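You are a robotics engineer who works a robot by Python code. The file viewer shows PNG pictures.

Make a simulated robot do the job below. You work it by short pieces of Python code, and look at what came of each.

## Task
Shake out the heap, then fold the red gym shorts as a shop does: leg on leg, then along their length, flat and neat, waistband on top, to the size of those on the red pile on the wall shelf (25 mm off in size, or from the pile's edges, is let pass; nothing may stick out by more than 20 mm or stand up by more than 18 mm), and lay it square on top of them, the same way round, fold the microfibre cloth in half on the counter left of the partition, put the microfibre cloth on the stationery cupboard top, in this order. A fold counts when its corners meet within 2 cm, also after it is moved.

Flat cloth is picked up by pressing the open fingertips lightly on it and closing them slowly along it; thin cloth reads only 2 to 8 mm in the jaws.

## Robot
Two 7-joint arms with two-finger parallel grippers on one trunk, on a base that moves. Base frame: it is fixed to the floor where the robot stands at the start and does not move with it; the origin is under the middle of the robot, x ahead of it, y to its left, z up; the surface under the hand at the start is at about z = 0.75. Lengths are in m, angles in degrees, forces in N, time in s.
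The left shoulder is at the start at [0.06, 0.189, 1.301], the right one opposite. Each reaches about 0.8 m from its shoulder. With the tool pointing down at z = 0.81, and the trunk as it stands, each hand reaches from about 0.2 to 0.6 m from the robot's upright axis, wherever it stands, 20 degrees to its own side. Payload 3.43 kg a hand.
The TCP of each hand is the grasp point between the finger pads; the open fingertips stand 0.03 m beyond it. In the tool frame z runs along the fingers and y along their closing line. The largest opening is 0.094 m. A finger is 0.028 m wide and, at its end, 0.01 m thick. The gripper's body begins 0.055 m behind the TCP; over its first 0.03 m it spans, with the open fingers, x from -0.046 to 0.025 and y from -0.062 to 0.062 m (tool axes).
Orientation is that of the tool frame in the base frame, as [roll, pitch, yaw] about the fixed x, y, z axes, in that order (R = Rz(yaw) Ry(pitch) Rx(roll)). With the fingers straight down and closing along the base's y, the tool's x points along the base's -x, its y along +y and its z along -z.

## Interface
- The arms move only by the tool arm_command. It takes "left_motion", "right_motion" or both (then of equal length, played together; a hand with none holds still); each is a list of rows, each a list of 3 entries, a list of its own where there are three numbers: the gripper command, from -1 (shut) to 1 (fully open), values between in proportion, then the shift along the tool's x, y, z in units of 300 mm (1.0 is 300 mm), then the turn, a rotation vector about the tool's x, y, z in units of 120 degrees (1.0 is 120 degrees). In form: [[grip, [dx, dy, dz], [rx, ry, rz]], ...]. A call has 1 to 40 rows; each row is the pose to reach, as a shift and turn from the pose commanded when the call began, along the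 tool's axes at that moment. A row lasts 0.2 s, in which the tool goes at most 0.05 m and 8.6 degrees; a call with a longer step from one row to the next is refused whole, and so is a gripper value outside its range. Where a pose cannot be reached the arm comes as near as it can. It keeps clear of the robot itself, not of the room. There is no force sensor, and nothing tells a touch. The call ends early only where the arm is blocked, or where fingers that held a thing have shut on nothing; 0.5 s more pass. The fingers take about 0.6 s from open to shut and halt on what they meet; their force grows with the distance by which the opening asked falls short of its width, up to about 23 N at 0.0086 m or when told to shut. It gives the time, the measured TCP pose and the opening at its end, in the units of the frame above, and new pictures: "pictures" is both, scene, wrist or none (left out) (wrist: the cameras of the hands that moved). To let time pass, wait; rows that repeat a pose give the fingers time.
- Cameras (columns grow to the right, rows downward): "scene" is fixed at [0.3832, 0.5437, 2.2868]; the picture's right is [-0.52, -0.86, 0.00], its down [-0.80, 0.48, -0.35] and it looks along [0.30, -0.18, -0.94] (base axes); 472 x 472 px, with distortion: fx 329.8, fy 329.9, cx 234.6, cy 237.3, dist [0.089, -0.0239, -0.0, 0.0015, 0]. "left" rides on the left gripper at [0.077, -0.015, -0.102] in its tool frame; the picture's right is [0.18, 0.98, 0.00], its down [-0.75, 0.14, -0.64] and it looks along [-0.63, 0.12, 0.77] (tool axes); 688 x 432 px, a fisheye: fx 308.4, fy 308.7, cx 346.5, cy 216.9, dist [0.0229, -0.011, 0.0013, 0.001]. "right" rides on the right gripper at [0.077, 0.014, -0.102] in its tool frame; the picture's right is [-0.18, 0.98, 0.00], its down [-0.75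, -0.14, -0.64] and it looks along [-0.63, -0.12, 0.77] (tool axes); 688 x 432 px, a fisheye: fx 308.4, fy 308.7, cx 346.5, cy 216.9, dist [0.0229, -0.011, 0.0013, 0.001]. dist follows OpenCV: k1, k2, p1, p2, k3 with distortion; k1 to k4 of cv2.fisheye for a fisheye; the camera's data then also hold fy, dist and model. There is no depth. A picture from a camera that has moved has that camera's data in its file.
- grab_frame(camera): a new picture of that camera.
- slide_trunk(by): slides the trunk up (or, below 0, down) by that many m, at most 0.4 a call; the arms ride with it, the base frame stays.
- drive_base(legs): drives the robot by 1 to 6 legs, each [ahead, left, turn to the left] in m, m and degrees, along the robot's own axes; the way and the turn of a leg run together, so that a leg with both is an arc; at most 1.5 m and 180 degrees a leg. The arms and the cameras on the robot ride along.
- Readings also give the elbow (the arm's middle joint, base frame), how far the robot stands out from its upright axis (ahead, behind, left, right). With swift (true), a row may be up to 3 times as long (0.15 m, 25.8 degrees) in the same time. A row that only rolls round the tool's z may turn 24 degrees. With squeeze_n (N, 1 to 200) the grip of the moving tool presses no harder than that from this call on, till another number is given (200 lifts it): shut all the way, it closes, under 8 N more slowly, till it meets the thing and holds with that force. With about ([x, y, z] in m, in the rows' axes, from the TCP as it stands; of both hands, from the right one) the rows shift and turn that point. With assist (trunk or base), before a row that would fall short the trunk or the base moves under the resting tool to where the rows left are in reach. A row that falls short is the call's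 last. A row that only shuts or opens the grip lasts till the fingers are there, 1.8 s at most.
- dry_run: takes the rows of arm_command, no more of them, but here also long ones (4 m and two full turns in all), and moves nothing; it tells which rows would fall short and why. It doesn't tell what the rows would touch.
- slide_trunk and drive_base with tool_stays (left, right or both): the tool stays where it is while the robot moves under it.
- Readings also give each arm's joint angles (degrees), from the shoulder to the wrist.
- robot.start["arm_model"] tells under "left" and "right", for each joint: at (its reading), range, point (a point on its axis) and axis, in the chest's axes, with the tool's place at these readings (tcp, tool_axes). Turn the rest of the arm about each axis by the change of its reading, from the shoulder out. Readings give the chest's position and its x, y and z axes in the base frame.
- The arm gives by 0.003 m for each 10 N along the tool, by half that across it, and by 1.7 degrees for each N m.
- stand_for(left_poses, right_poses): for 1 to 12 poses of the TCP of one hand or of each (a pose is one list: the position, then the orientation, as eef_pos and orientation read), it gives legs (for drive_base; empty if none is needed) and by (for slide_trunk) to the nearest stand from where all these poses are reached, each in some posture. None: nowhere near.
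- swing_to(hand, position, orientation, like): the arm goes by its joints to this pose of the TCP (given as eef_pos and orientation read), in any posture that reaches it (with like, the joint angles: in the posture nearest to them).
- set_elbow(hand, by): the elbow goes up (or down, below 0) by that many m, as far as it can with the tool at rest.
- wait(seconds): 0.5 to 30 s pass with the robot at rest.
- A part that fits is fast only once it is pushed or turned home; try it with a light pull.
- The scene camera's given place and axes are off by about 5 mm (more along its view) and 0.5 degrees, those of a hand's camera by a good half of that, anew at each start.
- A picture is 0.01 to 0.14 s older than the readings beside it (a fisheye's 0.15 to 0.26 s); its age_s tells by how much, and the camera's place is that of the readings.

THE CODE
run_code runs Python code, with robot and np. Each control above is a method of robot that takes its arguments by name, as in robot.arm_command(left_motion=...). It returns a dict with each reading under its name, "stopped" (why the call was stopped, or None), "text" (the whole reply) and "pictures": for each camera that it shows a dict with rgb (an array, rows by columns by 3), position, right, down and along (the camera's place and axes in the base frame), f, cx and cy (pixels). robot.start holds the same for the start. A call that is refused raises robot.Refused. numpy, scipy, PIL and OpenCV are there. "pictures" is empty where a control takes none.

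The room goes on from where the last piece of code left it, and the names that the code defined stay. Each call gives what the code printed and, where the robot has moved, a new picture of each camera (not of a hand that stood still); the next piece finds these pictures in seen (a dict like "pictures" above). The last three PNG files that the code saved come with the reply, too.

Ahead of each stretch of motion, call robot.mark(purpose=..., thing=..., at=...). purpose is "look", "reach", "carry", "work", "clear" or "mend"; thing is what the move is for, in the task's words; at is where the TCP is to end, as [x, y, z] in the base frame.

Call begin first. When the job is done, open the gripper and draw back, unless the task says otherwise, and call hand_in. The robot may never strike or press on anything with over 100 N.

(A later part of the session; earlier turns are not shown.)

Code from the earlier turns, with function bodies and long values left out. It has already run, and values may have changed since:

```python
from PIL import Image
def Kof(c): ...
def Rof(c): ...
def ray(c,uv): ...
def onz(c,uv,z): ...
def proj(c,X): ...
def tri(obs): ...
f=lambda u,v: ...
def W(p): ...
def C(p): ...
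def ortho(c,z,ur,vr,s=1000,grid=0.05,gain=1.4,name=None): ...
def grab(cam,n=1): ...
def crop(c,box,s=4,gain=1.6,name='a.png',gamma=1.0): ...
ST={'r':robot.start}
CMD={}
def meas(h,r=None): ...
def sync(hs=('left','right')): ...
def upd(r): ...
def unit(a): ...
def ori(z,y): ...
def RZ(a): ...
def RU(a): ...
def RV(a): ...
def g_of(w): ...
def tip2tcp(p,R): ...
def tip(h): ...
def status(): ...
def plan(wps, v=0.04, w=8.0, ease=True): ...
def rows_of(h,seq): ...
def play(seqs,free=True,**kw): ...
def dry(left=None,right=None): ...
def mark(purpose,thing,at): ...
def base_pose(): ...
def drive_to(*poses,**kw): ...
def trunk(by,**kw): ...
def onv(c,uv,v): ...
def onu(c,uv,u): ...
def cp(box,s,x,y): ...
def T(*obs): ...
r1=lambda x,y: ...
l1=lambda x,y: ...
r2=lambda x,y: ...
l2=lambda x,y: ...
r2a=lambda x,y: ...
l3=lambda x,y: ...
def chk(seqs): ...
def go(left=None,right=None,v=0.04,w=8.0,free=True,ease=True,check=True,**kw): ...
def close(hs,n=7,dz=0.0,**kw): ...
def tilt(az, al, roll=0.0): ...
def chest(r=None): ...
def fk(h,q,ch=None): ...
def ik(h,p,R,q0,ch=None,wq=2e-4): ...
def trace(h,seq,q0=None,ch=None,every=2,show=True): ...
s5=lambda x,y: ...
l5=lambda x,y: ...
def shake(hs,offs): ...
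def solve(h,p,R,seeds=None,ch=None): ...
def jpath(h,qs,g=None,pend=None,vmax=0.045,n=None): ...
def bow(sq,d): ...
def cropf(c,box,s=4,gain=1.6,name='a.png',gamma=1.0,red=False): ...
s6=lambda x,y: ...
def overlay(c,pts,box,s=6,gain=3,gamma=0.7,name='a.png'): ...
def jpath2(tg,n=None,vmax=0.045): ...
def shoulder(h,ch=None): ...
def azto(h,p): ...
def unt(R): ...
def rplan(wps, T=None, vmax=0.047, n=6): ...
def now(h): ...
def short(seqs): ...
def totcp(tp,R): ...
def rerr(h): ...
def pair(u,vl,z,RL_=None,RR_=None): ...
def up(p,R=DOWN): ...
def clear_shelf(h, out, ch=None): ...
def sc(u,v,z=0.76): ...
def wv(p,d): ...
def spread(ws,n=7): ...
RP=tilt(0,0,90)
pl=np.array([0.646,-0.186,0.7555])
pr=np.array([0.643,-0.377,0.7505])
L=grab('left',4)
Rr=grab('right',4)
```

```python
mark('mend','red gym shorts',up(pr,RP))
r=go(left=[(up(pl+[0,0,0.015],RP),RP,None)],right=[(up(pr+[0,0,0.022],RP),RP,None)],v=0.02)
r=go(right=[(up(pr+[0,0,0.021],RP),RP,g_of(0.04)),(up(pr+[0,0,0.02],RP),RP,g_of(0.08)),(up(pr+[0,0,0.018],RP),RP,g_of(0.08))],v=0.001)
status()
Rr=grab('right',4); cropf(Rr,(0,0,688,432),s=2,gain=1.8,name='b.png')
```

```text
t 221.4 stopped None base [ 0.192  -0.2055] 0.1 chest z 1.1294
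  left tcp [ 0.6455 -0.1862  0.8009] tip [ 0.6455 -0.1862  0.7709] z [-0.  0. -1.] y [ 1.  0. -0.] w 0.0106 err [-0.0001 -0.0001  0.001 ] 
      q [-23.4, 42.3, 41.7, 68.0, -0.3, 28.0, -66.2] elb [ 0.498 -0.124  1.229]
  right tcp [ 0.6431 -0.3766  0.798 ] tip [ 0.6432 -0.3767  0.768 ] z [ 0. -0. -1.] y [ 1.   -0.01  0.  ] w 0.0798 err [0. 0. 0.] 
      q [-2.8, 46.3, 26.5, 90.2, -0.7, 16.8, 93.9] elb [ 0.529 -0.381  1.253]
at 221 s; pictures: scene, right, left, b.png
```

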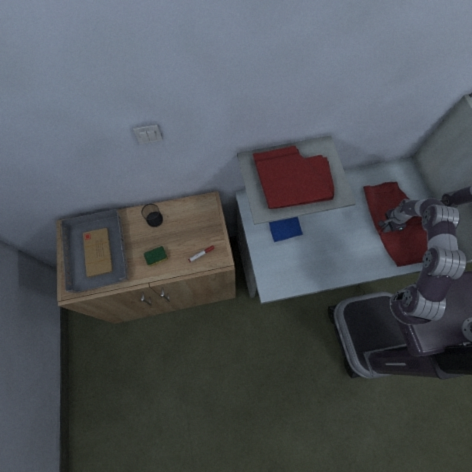

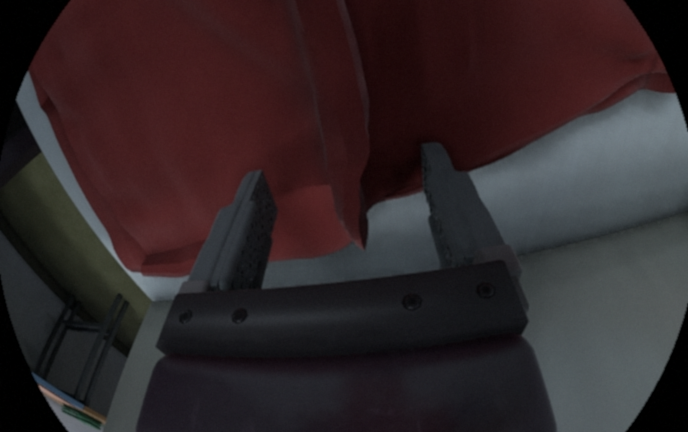

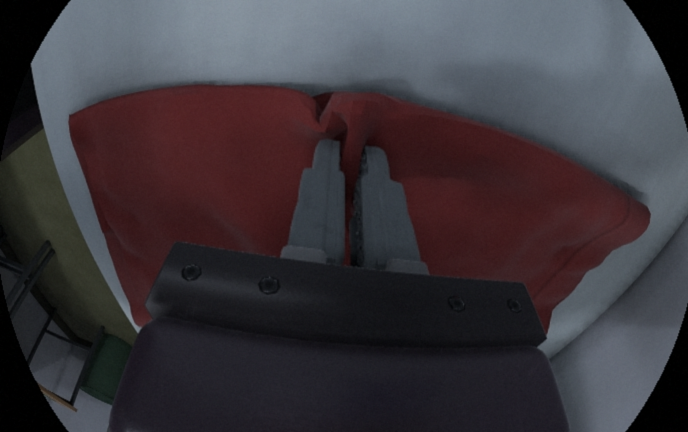

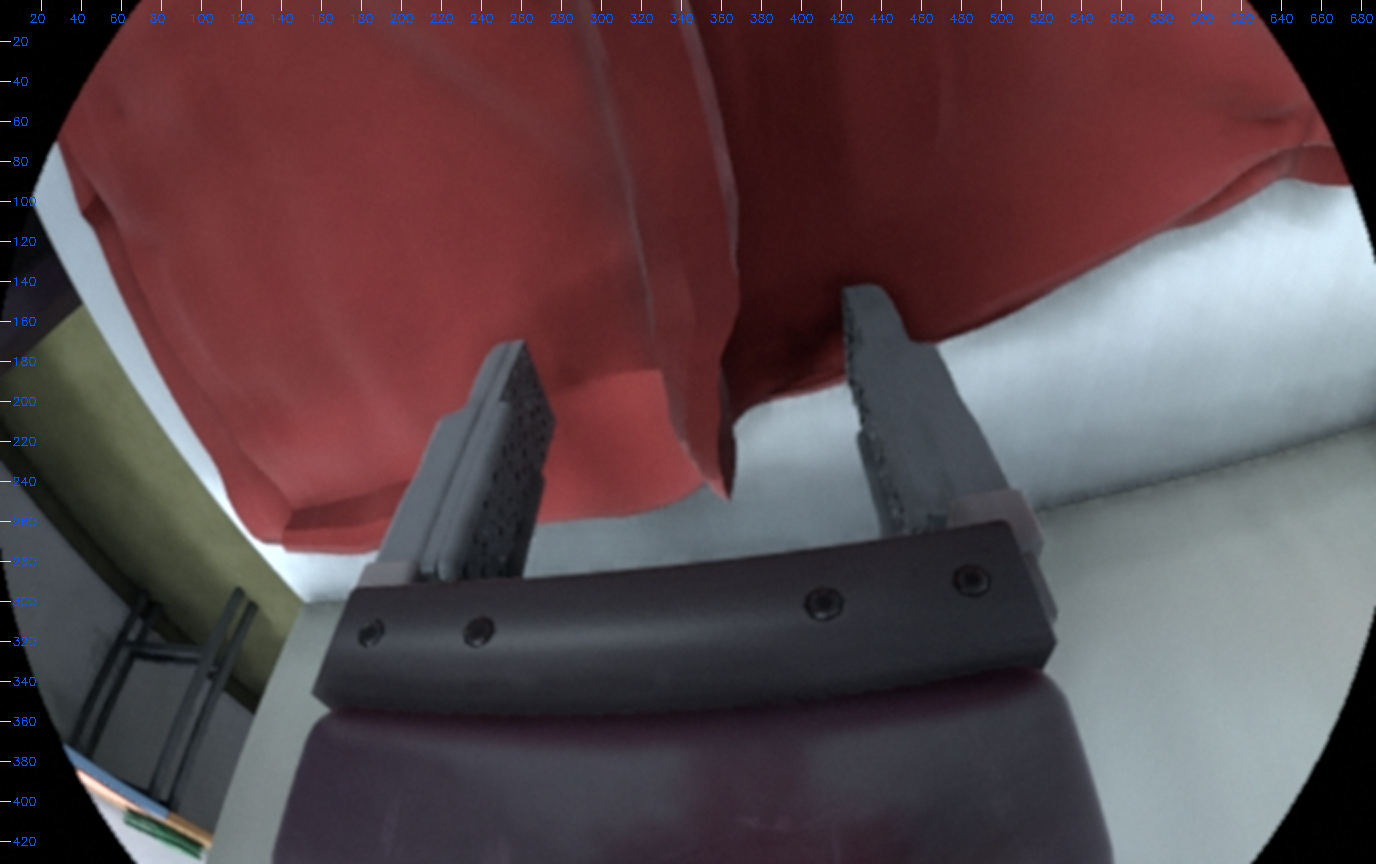

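```python
L=grab('left',4); S=grab('scene',4)
o1=ortho(L,0.76,(0.42,0.96),(-0.49,-0.08),s=1600,grid=0.05,gain=2)
o2=ortho(Rr,0.757,(0.42,0.96),(-0.49,-0.08),s=1600,grid=0.05,gain=2)
Image.fromarray(np.hstack([o1,o2])).save('b.png')
cropf(Rr,(10,40,230,300),s=4,gain=2.4,name='a.png')
```

```text
at 221 s; pictures: b.png, a.png
```

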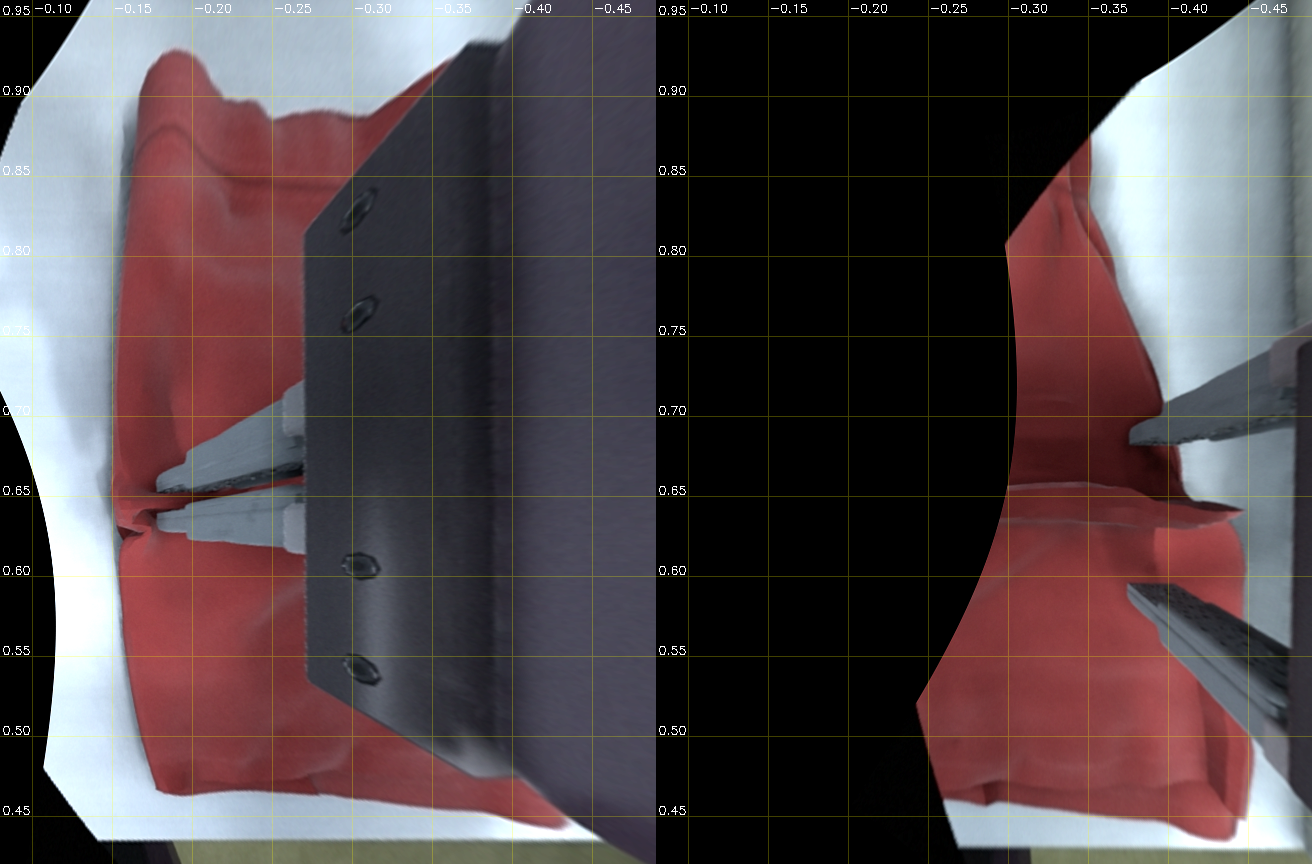

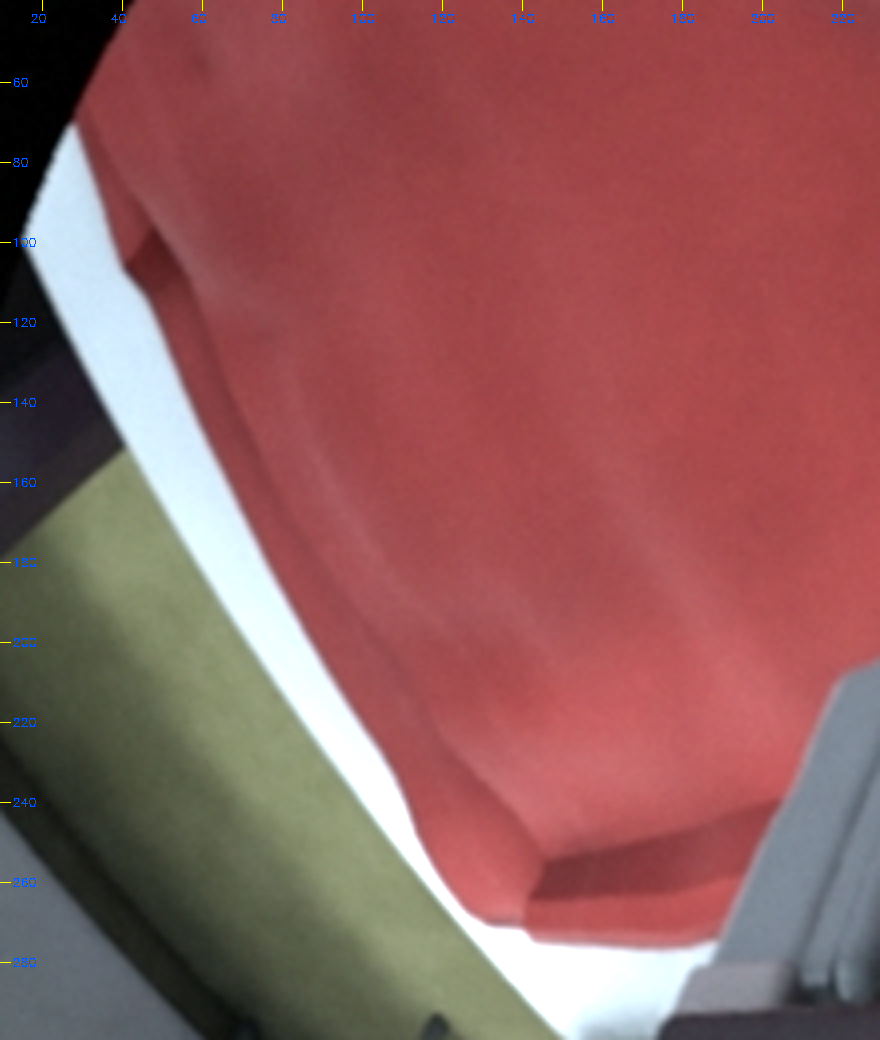

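```python
pr=np.array([0.643,-0.375,0.7495])
r=go(right=[(up(pr+[0,0,0.008],RP),RP,g_of(0.066)),(up(pr,RP),RP,g_of(0.066))],v=0.005,free=False)
print(tip('right'),rerr('right'))
r=close(['right'],n=6); status()
Rr=grab('right',4); cropf(Rr,(150,30,560,300),s=3,gain=2.2,name='b.png')
```

```text
[ 0.6428 -0.3754  0.7518] (array([-0.0001, -0.0003,  0.0023]), array([-0.1,  0.1,  0.1]))
t 226.0 stopped None base [ 0.192  -0.2055] 0.1 chest z 1.1293
  left tcp [ 0.6453 -0.186   0.801 ] tip [ 0.6453 -0.1859  0.771 ] z [-0.  0. -1.] y [ 1.  0. -0.] w 0.0106 err [-0.0003  0.0001  0.0011] 
      q [-23.4, 42.4, 41.6, 67.9, -0.3, 28.1, -66.2] elb [ 0.499 -0.124  1.229]
  right tcp [ 0.6438 -0.3749  0.7828] tip [ 0.6439 -0.3749  0.7528] z [ 0.01  0.   -1.  ] y [1.   0.01 0.01] w 0.0091 err [0.0008 0.0001 0.0033] 
      q [-2.9, 48.9, 26.9, 88.4, 0.2, 15.4, 92.5] elb [ 0.534 -0.381  1.239]
at 226 s; pictures: scene, right, b.png
```

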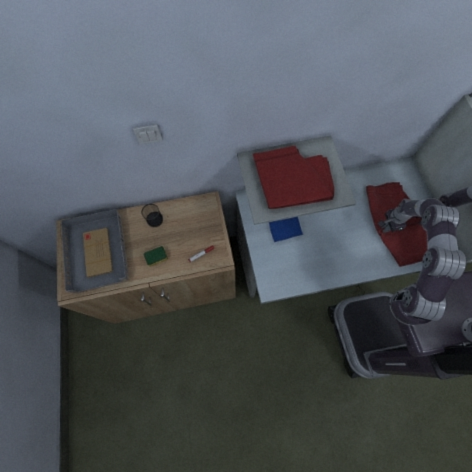

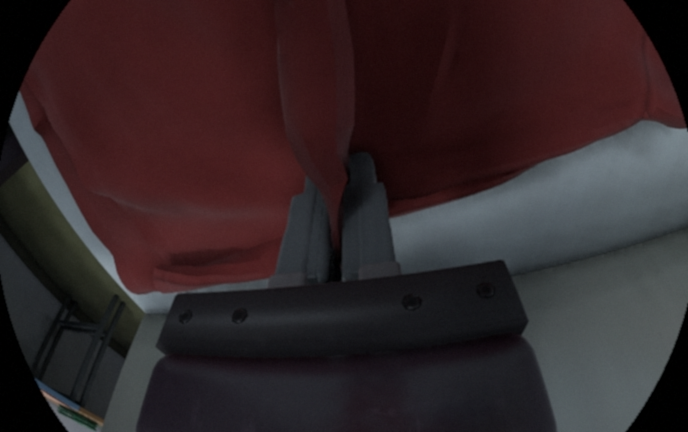

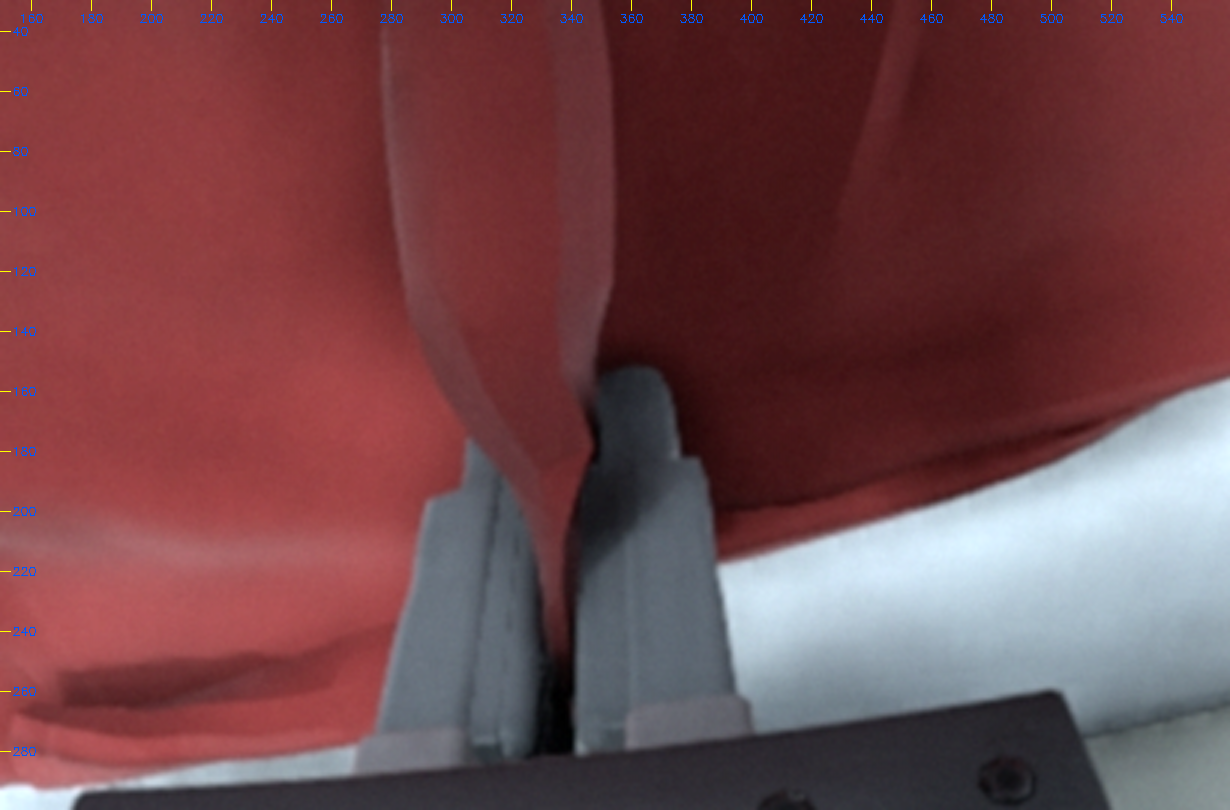

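```python
L=grab('left',4); S=grab('scene',6)
o1=ortho(L,0.76,(0.42,0.96),(-0.49,-0.08),s=1600,grid=0.05,gain=2)
o2=ortho(Rr,0.757,(0.42,0.96),(-0.49,-0.08),s=1600,grid=0.05,gain=2)
Image.fromarray(np.hstack([o1,o2])).save('b.png')
cropf(Rr,(10,60,290,320),s=4,gain=2.4,name='a.png')
ortho(S,0.757,(0.38,1.0),(-0.5,0.0),s=1500,name='c.png');
```

```text
at 226 s; pictures: b.png, a.png, c.png
```

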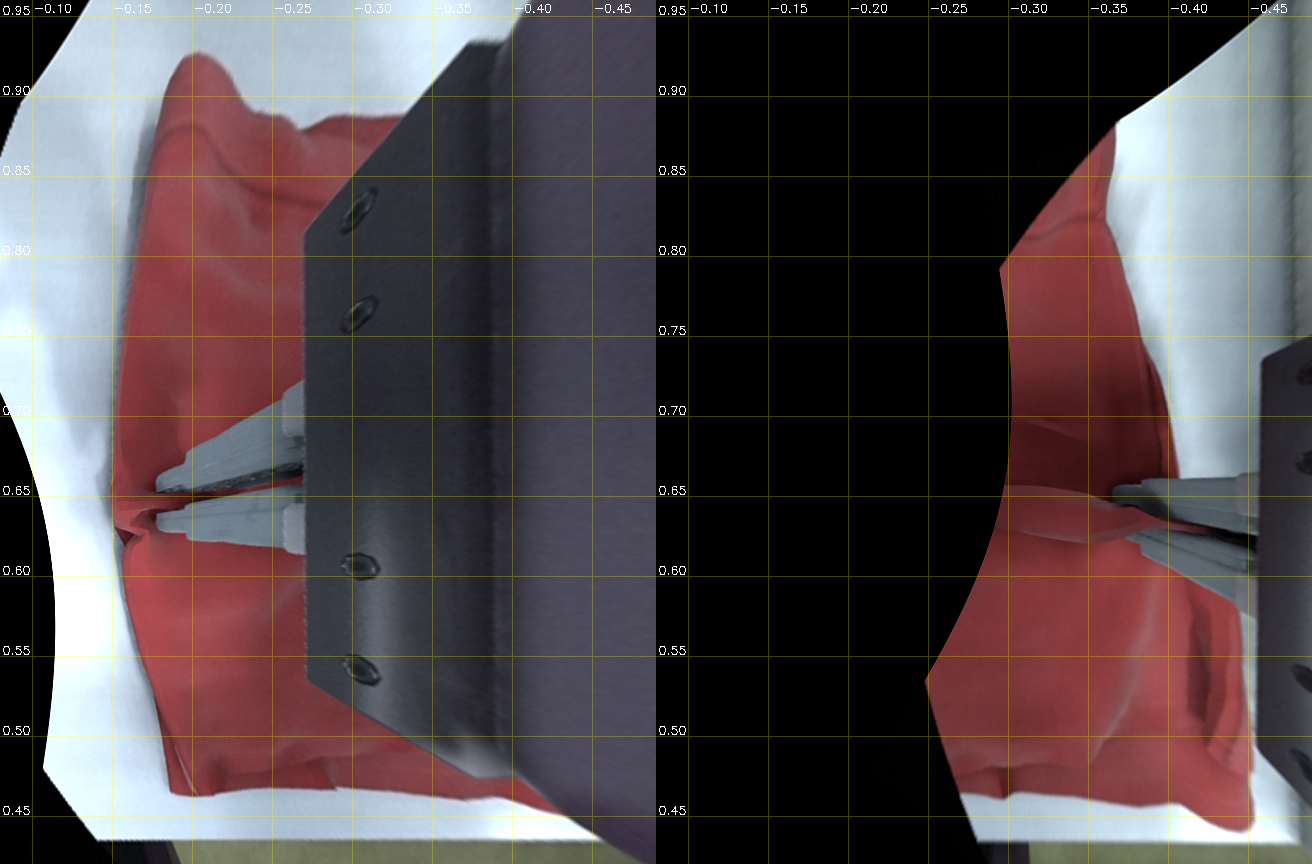

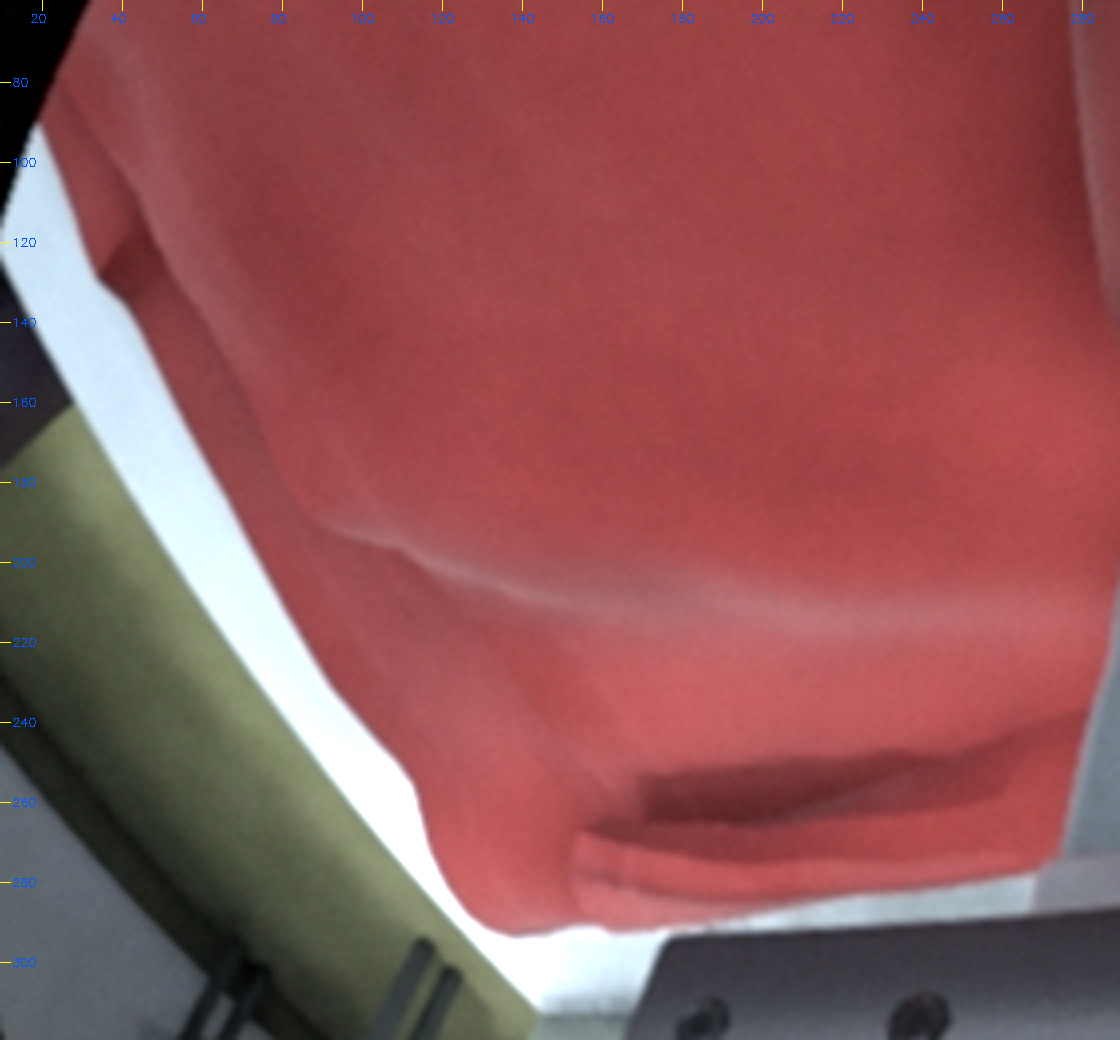

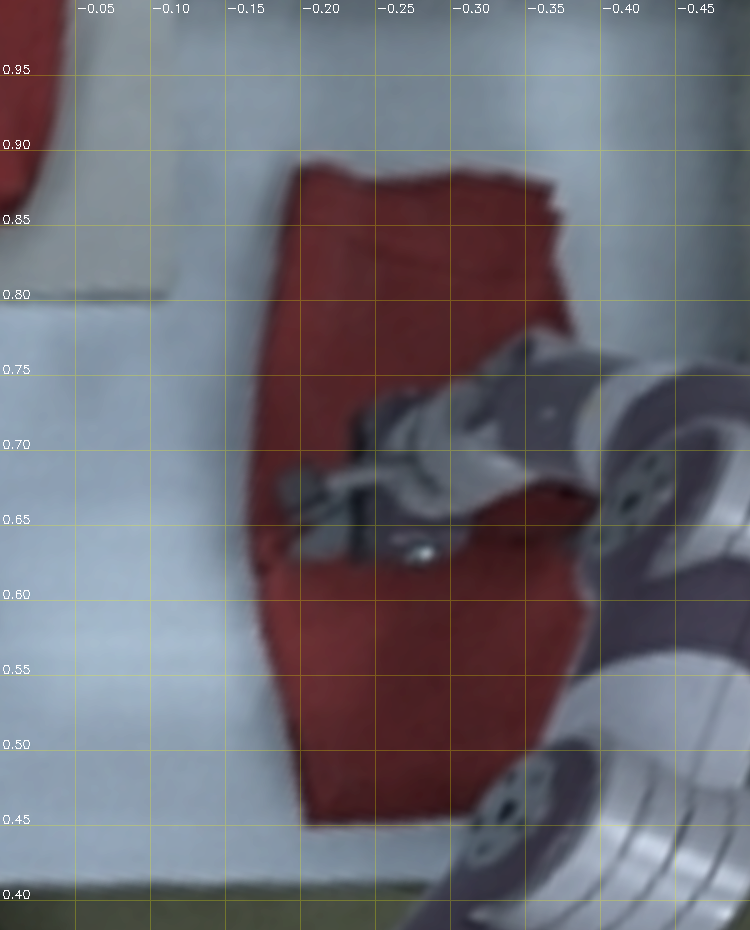

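```python
mark('mend','red gym shorts',up(pr+[0,0,0.08],RP))
r=go(left=[(up(pl+[0,0,0.03],RP),RP,None)],right=[(up(pr+[0,0,0.033],RP),RP,None)],v=0.01)
print(r['left_grip_width'],r['right_grip_width'])
if r['right_grip_width']>0.008:
    r=go(left=[(up(pl+[0,0,0.08],RP),RP,None)],right=[(up(pr+[0,0,0.08],RP),RP,None)],v=0.015)
status()
L=grab('left',4); Rr=grab('right',4)
cropf(L,(0,0,688,432),s=2,gain=1.8,name='a.png'); cropf(Rr,(0,0,688,432),s=2,gain=2,name='b.png')
```

```text
0.0106 0.0087
t 228.5 stopped None base [ 0.192  -0.2055] 0.1 chest z 1.1293
  left tcp [ 0.6464 -0.1854  0.8653] tip [ 0.6464 -0.1853  0.8353] z [ 0.  0. -1.] y [1. 0. 0.] w 0.0106 err [0. 0. 0.] 
      q [-23.2, 32.6, 40.1, 73.6, -0.2, 33.5, -66.5] elb [ 0.48  -0.115  1.278]
  right tcp [ 0.643  -0.3753  0.859 ] tip [ 0.643  -0.3753  0.829 ] z [ 0.  0. -1.] y [1. 0. 0.] w 0.0087 err [0. 0. 0.] 
      q [-2.9, 36.9, 24.8, 95.5, 0.0, 22.6, 92.8] elb [ 0.503 -0.382  1.301]
at 229 s; pictures: scene, right, left, a.png, b.png
```

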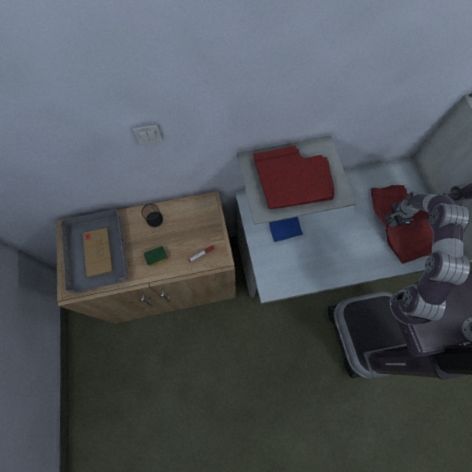

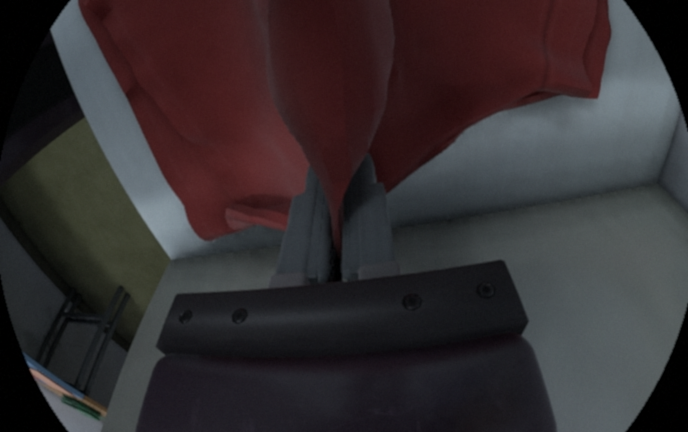

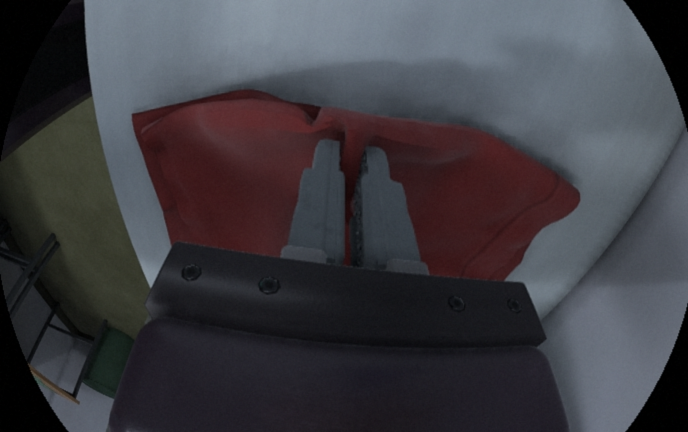

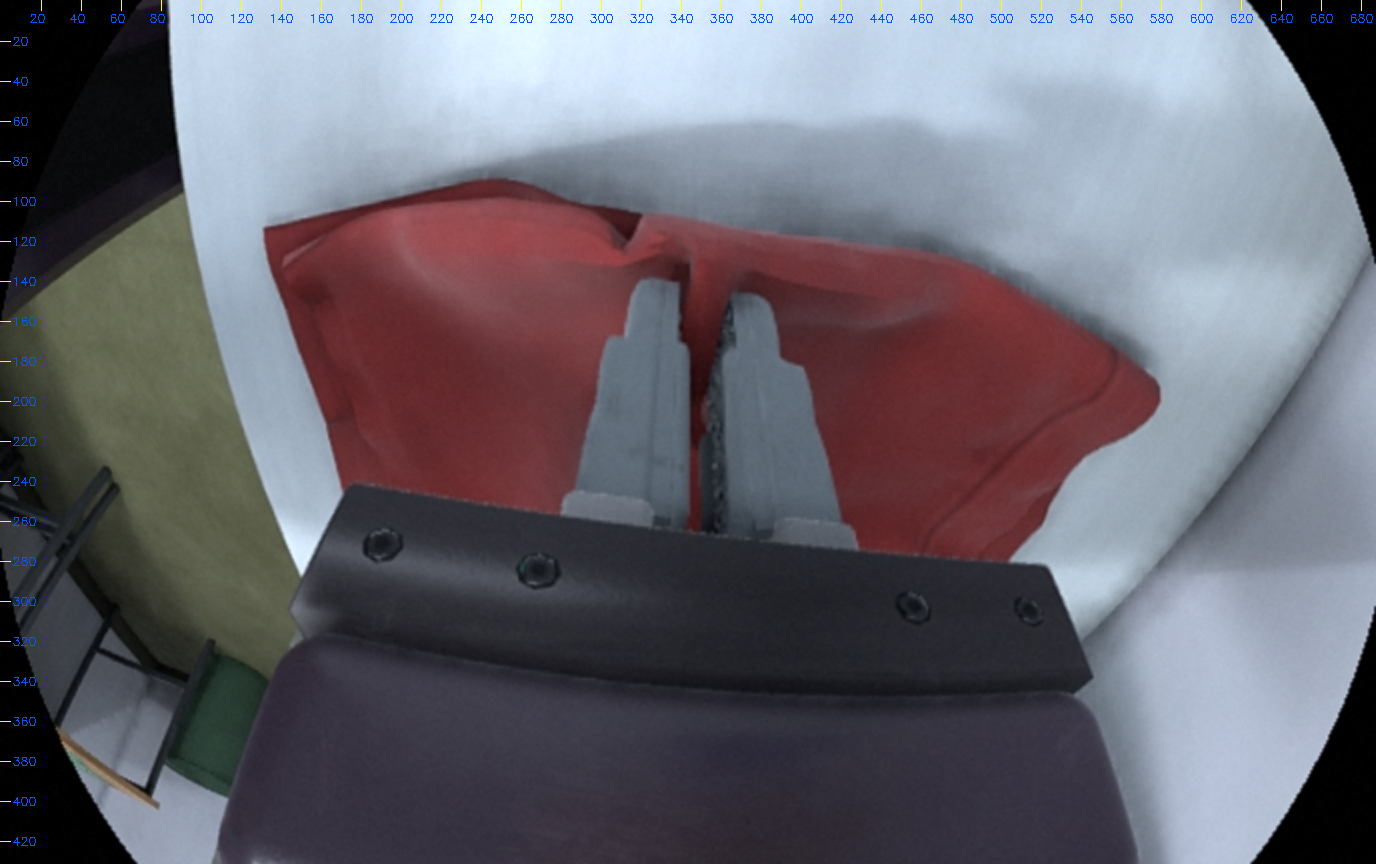

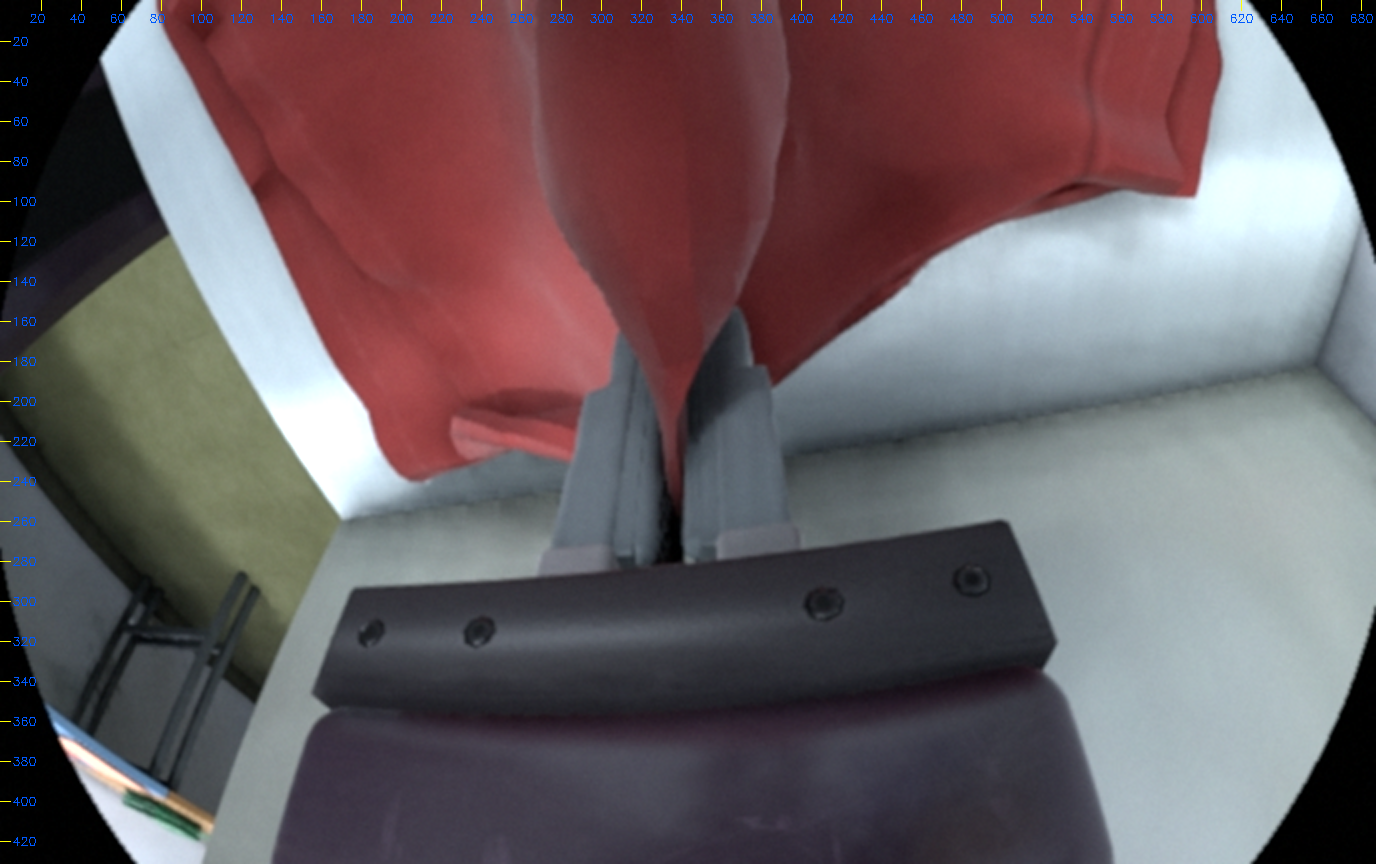

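```python
print({k:v for k,v in ST['r'].items() if 'stand' in k or 'ahead' in k})
cp,cR=chest(); print(cp,cR.round(2))
def ch_at(u,v,z,hd=0):
    b,h0=base_pose(); cp,cR=chest(); Rr_=RZ(hd-h0)
    d=Rr_@np.array([cp[0]-b[0],cp[1]-b[1],0]); return (np.array([u+d[0],v+d[1],z]),Rr_@cR)
seeds=[np.r_[0,40,20,90,a,b,c] for a in (-120,-60,60,120) for b in (-80,40) for c in (-120,-40,40,120)]
for vb in (-0.08,0.045):
  for az in (70,85):
    R=tilt(az,65,135); ft=np.array([0.59,-0.125,0.78])   # inner finger's tip
    sg=np.sign(R[2,1]); tcp=ft+sg*R[:,1]*0.052-0.03*R[:,2]
    print(vb,az,'x',R[:,0].round(2),'y',R[:,1].round(2),[q.round(0) for q in solve('right',tcp,R,seeds,ch_at(0.137,vb,1.129))])
```

```text
{'stands out': [0.51, 0.25, 0.28, 0.26]}
[ 0.1945 -0.2068  1.1293] [[ 1. -0.  0.]
 [ 0.  1. -0.]
 [-0.  0.  1.]]
-0.08 70 x [-0.56  0.52  0.64] y [0.77 0.04 0.64] [array([  9.,  65.,  19.,  91., -81., -64., 140.])]
-0.08 85 x [-0.68  0.36  0.64] y [0.73 0.24 0.64] [array([  8.,  70.,  13.,  81., -99., -67., 151.])]
0.045 70 x [-0.56  0.52  0.64] y [0.77 0.04 0.64] [array([  26.,   69.,   15.,   84., -102.,  -67.,  148.])]
0.045 85 x [-0.68  0.36  0.64] y [0.73 0.24 0.64] [array([  24.,   75.,   10.,   72., -117.,  -74.,  157.])]
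at 229 s; pictures: none, as the robot has not moved
```

```python
mark('mend','red gym shorts',(0.582,0.065,0.865))
r=drive_to((0.128,0.045,0)); status()
r=go(left=[(CMD['left'][0]+[0,0,-0.02],None,None)],right=[(CMD['right'][0]+[0,0,-0.025],None,None)],v=0.012)
S=grab('scene',6); L=grab('left',4); Rr=grab('right',4)
ortho(S,0.757,(0.38,1.0),(-0.35,0.25),s=1500,name='c.png');
```

```text
t 230.9 stopped None base [0.1278 0.0389] 0.0 chest z 1.1291
  left tcp [0.5831 0.0592 0.8654] tip [0.5831 0.0592 0.8354] z [ 0. -0. -1.] y [ 1. -0.  0.] w 0.0106 err [0. 0. 0.] 
      q [-23.3, 32.6, 40.1, 73.6, -0.2, 33.5, -66.5] elb [0.416 0.13  1.277]
  right tcp [ 0.5792 -0.1302  0.8596] tip [ 0.5791 -0.1303  0.8296] z [-0. -0. -1.] y [ 1. -0. -0.] w 0.0087 err [0. 0. 0.] 
      q [-2.9, 37.1, 24.6, 95.3, -0.2, 23.0, 93.0] elb [ 0.44  -0.137  1.301]
at 232 s; pictures: scene, right, left, c.png
```

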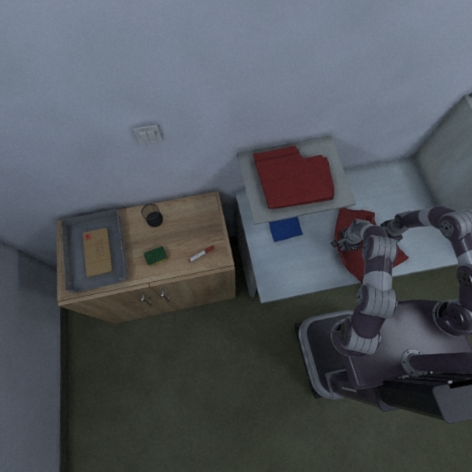

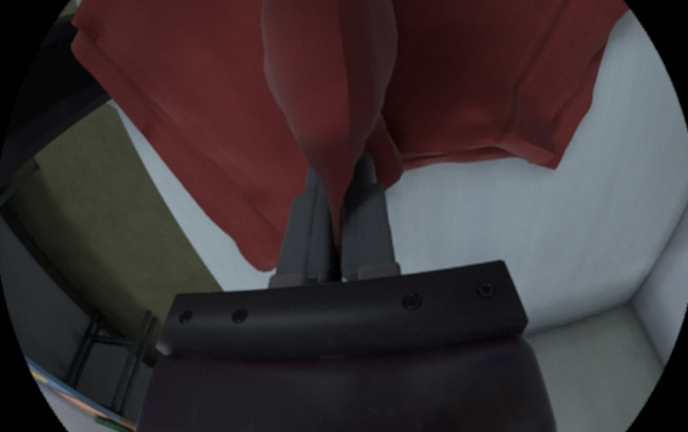

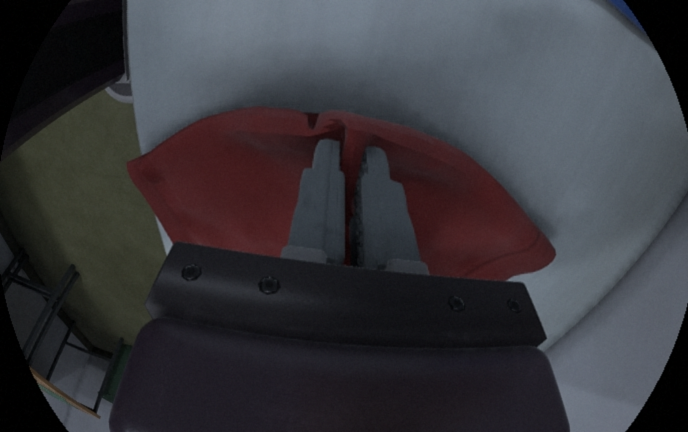

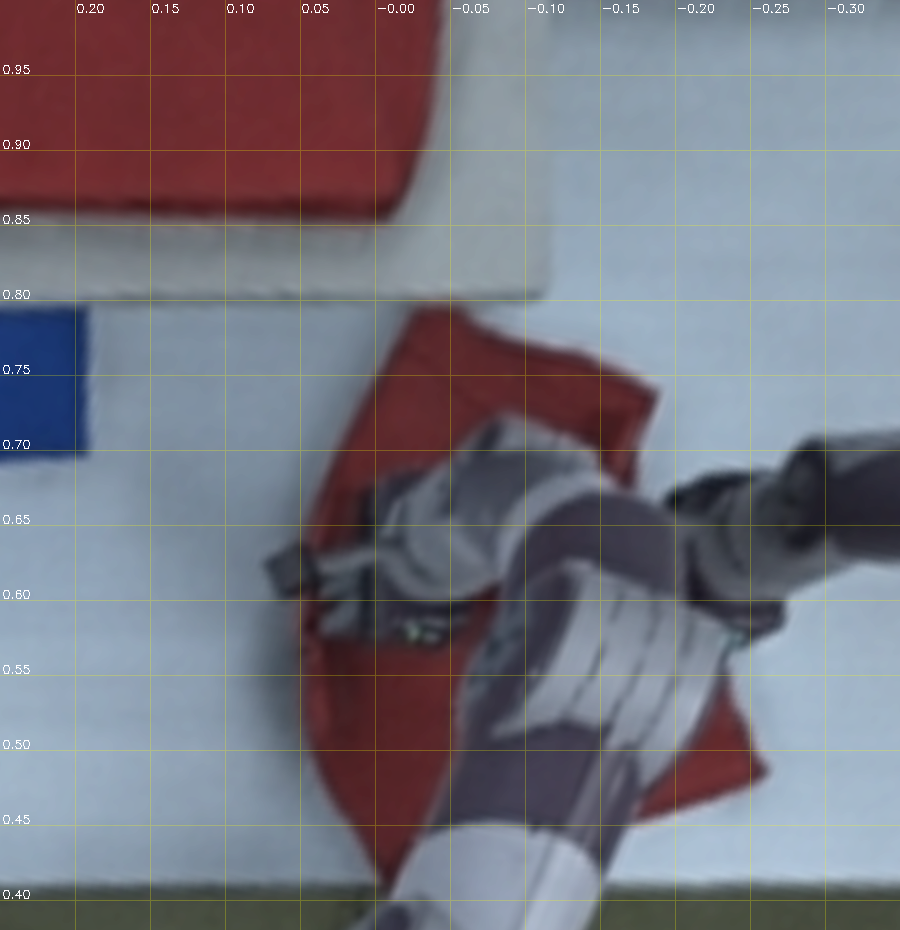

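```python
r=go(left=[(CMD['left'][0]+[0.01,-0.06,0.0],None,None)],right=[(CMD['right'][0]+[0.01,-0.06,0.0],None,None)],v=0.015); status()
S=grab('scene',6); L=grab('left',4); Rr=grab('right',4)
o1=ortho(L,0.76,(0.38,0.9),(-0.35,0.12),s=1400,grid=0.05,gain=2)
o2=ortho(Rr,0.757,(0.38,0.9),(-0.35,0.12),s=1400,grid=0.05,gain=2)
Image.fromarray(np.hstack([o1,o2])).save('b.png')
```

```text
t 233.5 stopped None base [0.1278 0.0389] 0.0 chest z 1.1294
  left tcp [ 0.5936 -0.0016  0.8455] tip [ 0.5937 -0.0016  0.8155] z [ 0.  0. -1.] y [ 1. -0.  0.] w 0.0106 err [0. 0. 0.] 
      q [-29.6, 42.6, 35.5, 64.3, -0.2, 37.4, -60.1] elb [0.424 0.095 1.245]
  right tcp [ 0.5894 -0.1917  0.8347] tip [ 0.5893 -0.1916  0.8047] z [-0.  0. -1.] y [ 1.  0. -0.] w 0.0087 err [0. 0. 0.] 
      q [5.9, 42.1, 24.7, 90.8, 0.1, 22.4, 83.8] elb [ 0.453 -0.177  1.278]
at 234 s; pictures: scene, right, left, b.png
```

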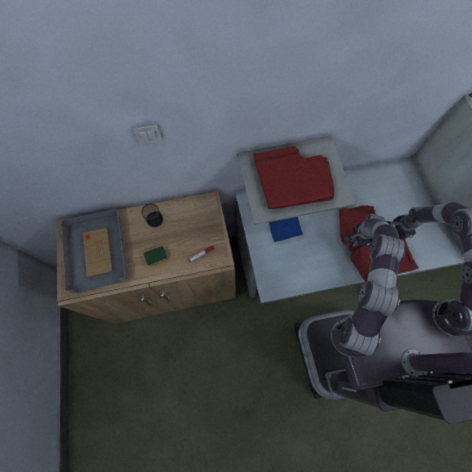

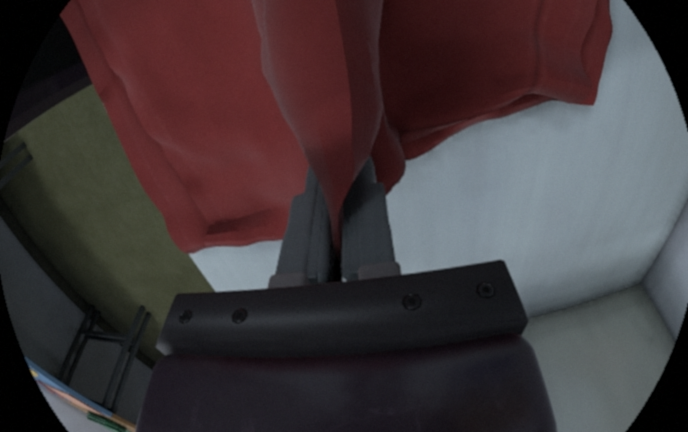

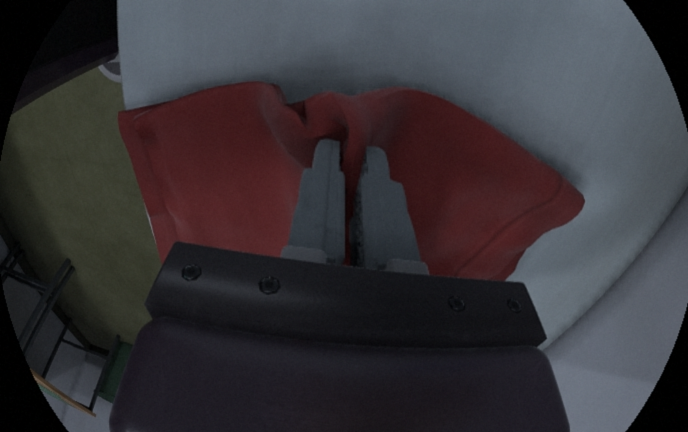

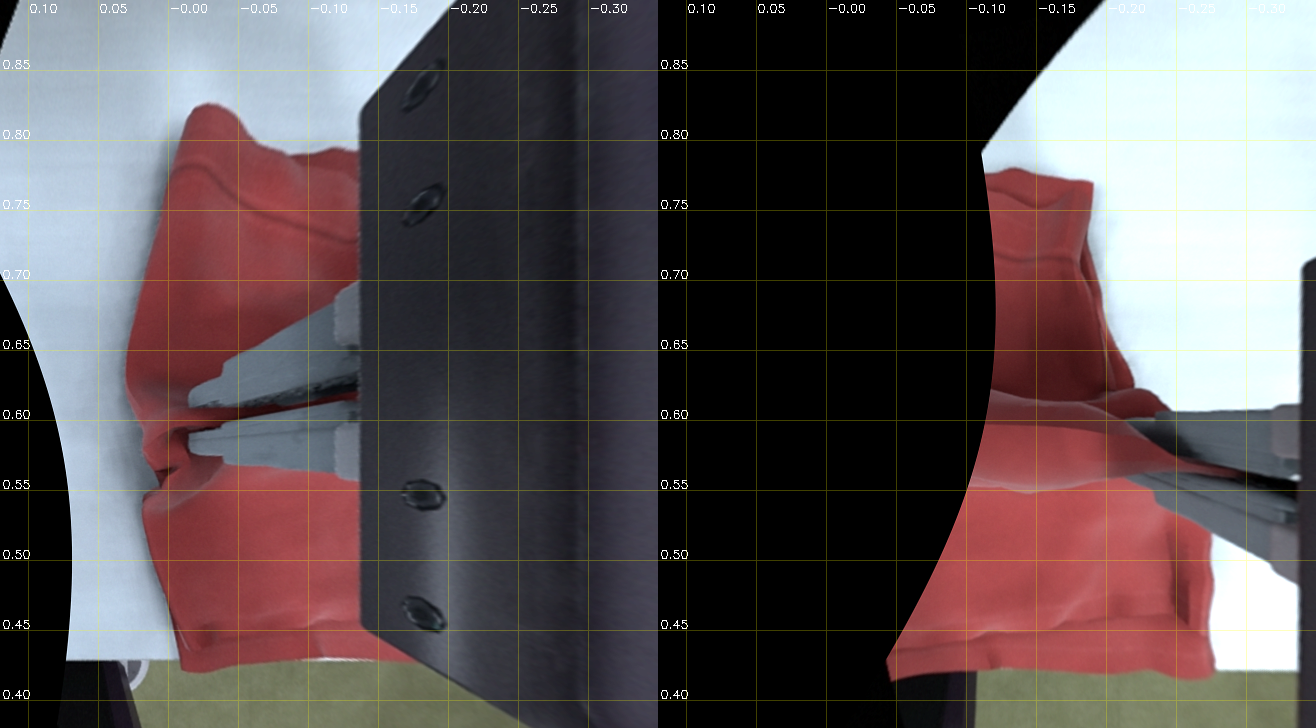

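```python
p,R=CMD['right']
r=go(left=[(CMD['left'][0]+[-0.003,0,0.004],None,None),(CMD['left'][0]+[-0.003,0,0.004],None,None),(None,None,None)],
     right=[(p+[-0.003,0,-0.003],None,None),(p+[-0.003,0,-0.004],None,g_of(0.03)),(p+[-0.003,-0.003,-0.004],None,g_of(0.07))],v=0.002)
status()
Rr=grab('right',4); cropf(Rr,(0,0,688,432),s=2,gain=2,name='b.png')
```

```text
t 234.9 stopped None base [0.1278 0.0389] 0.0 chest z 1.1294
  left tcp [ 0.5903 -0.0016  0.8495] tip [ 0.5903 -0.0015  0.8195] z [ 0.  0. -1.] y [ 1. -0.  0.] w 0.0106 err [0. 0. 0.] 
      q [-29.8, 41.5, 35.9, 65.2, -0.2, 37.3, -59.9] elb [0.421 0.095 1.25 ]
  right tcp [ 0.5862 -0.194   0.8302] tip [ 0.5861 -0.1939  0.8002] z [-0.  0. -1.] y [ 1.  0. -0.] w 0.0695 err [0. 0. 0.] 
      q [6.3, 42.4, 25.1, 90.9, 0.5, 21.7, 83.1] elb [ 0.454 -0.179  1.276]
at 235 s; pictures: scene, right, left, b.png
```

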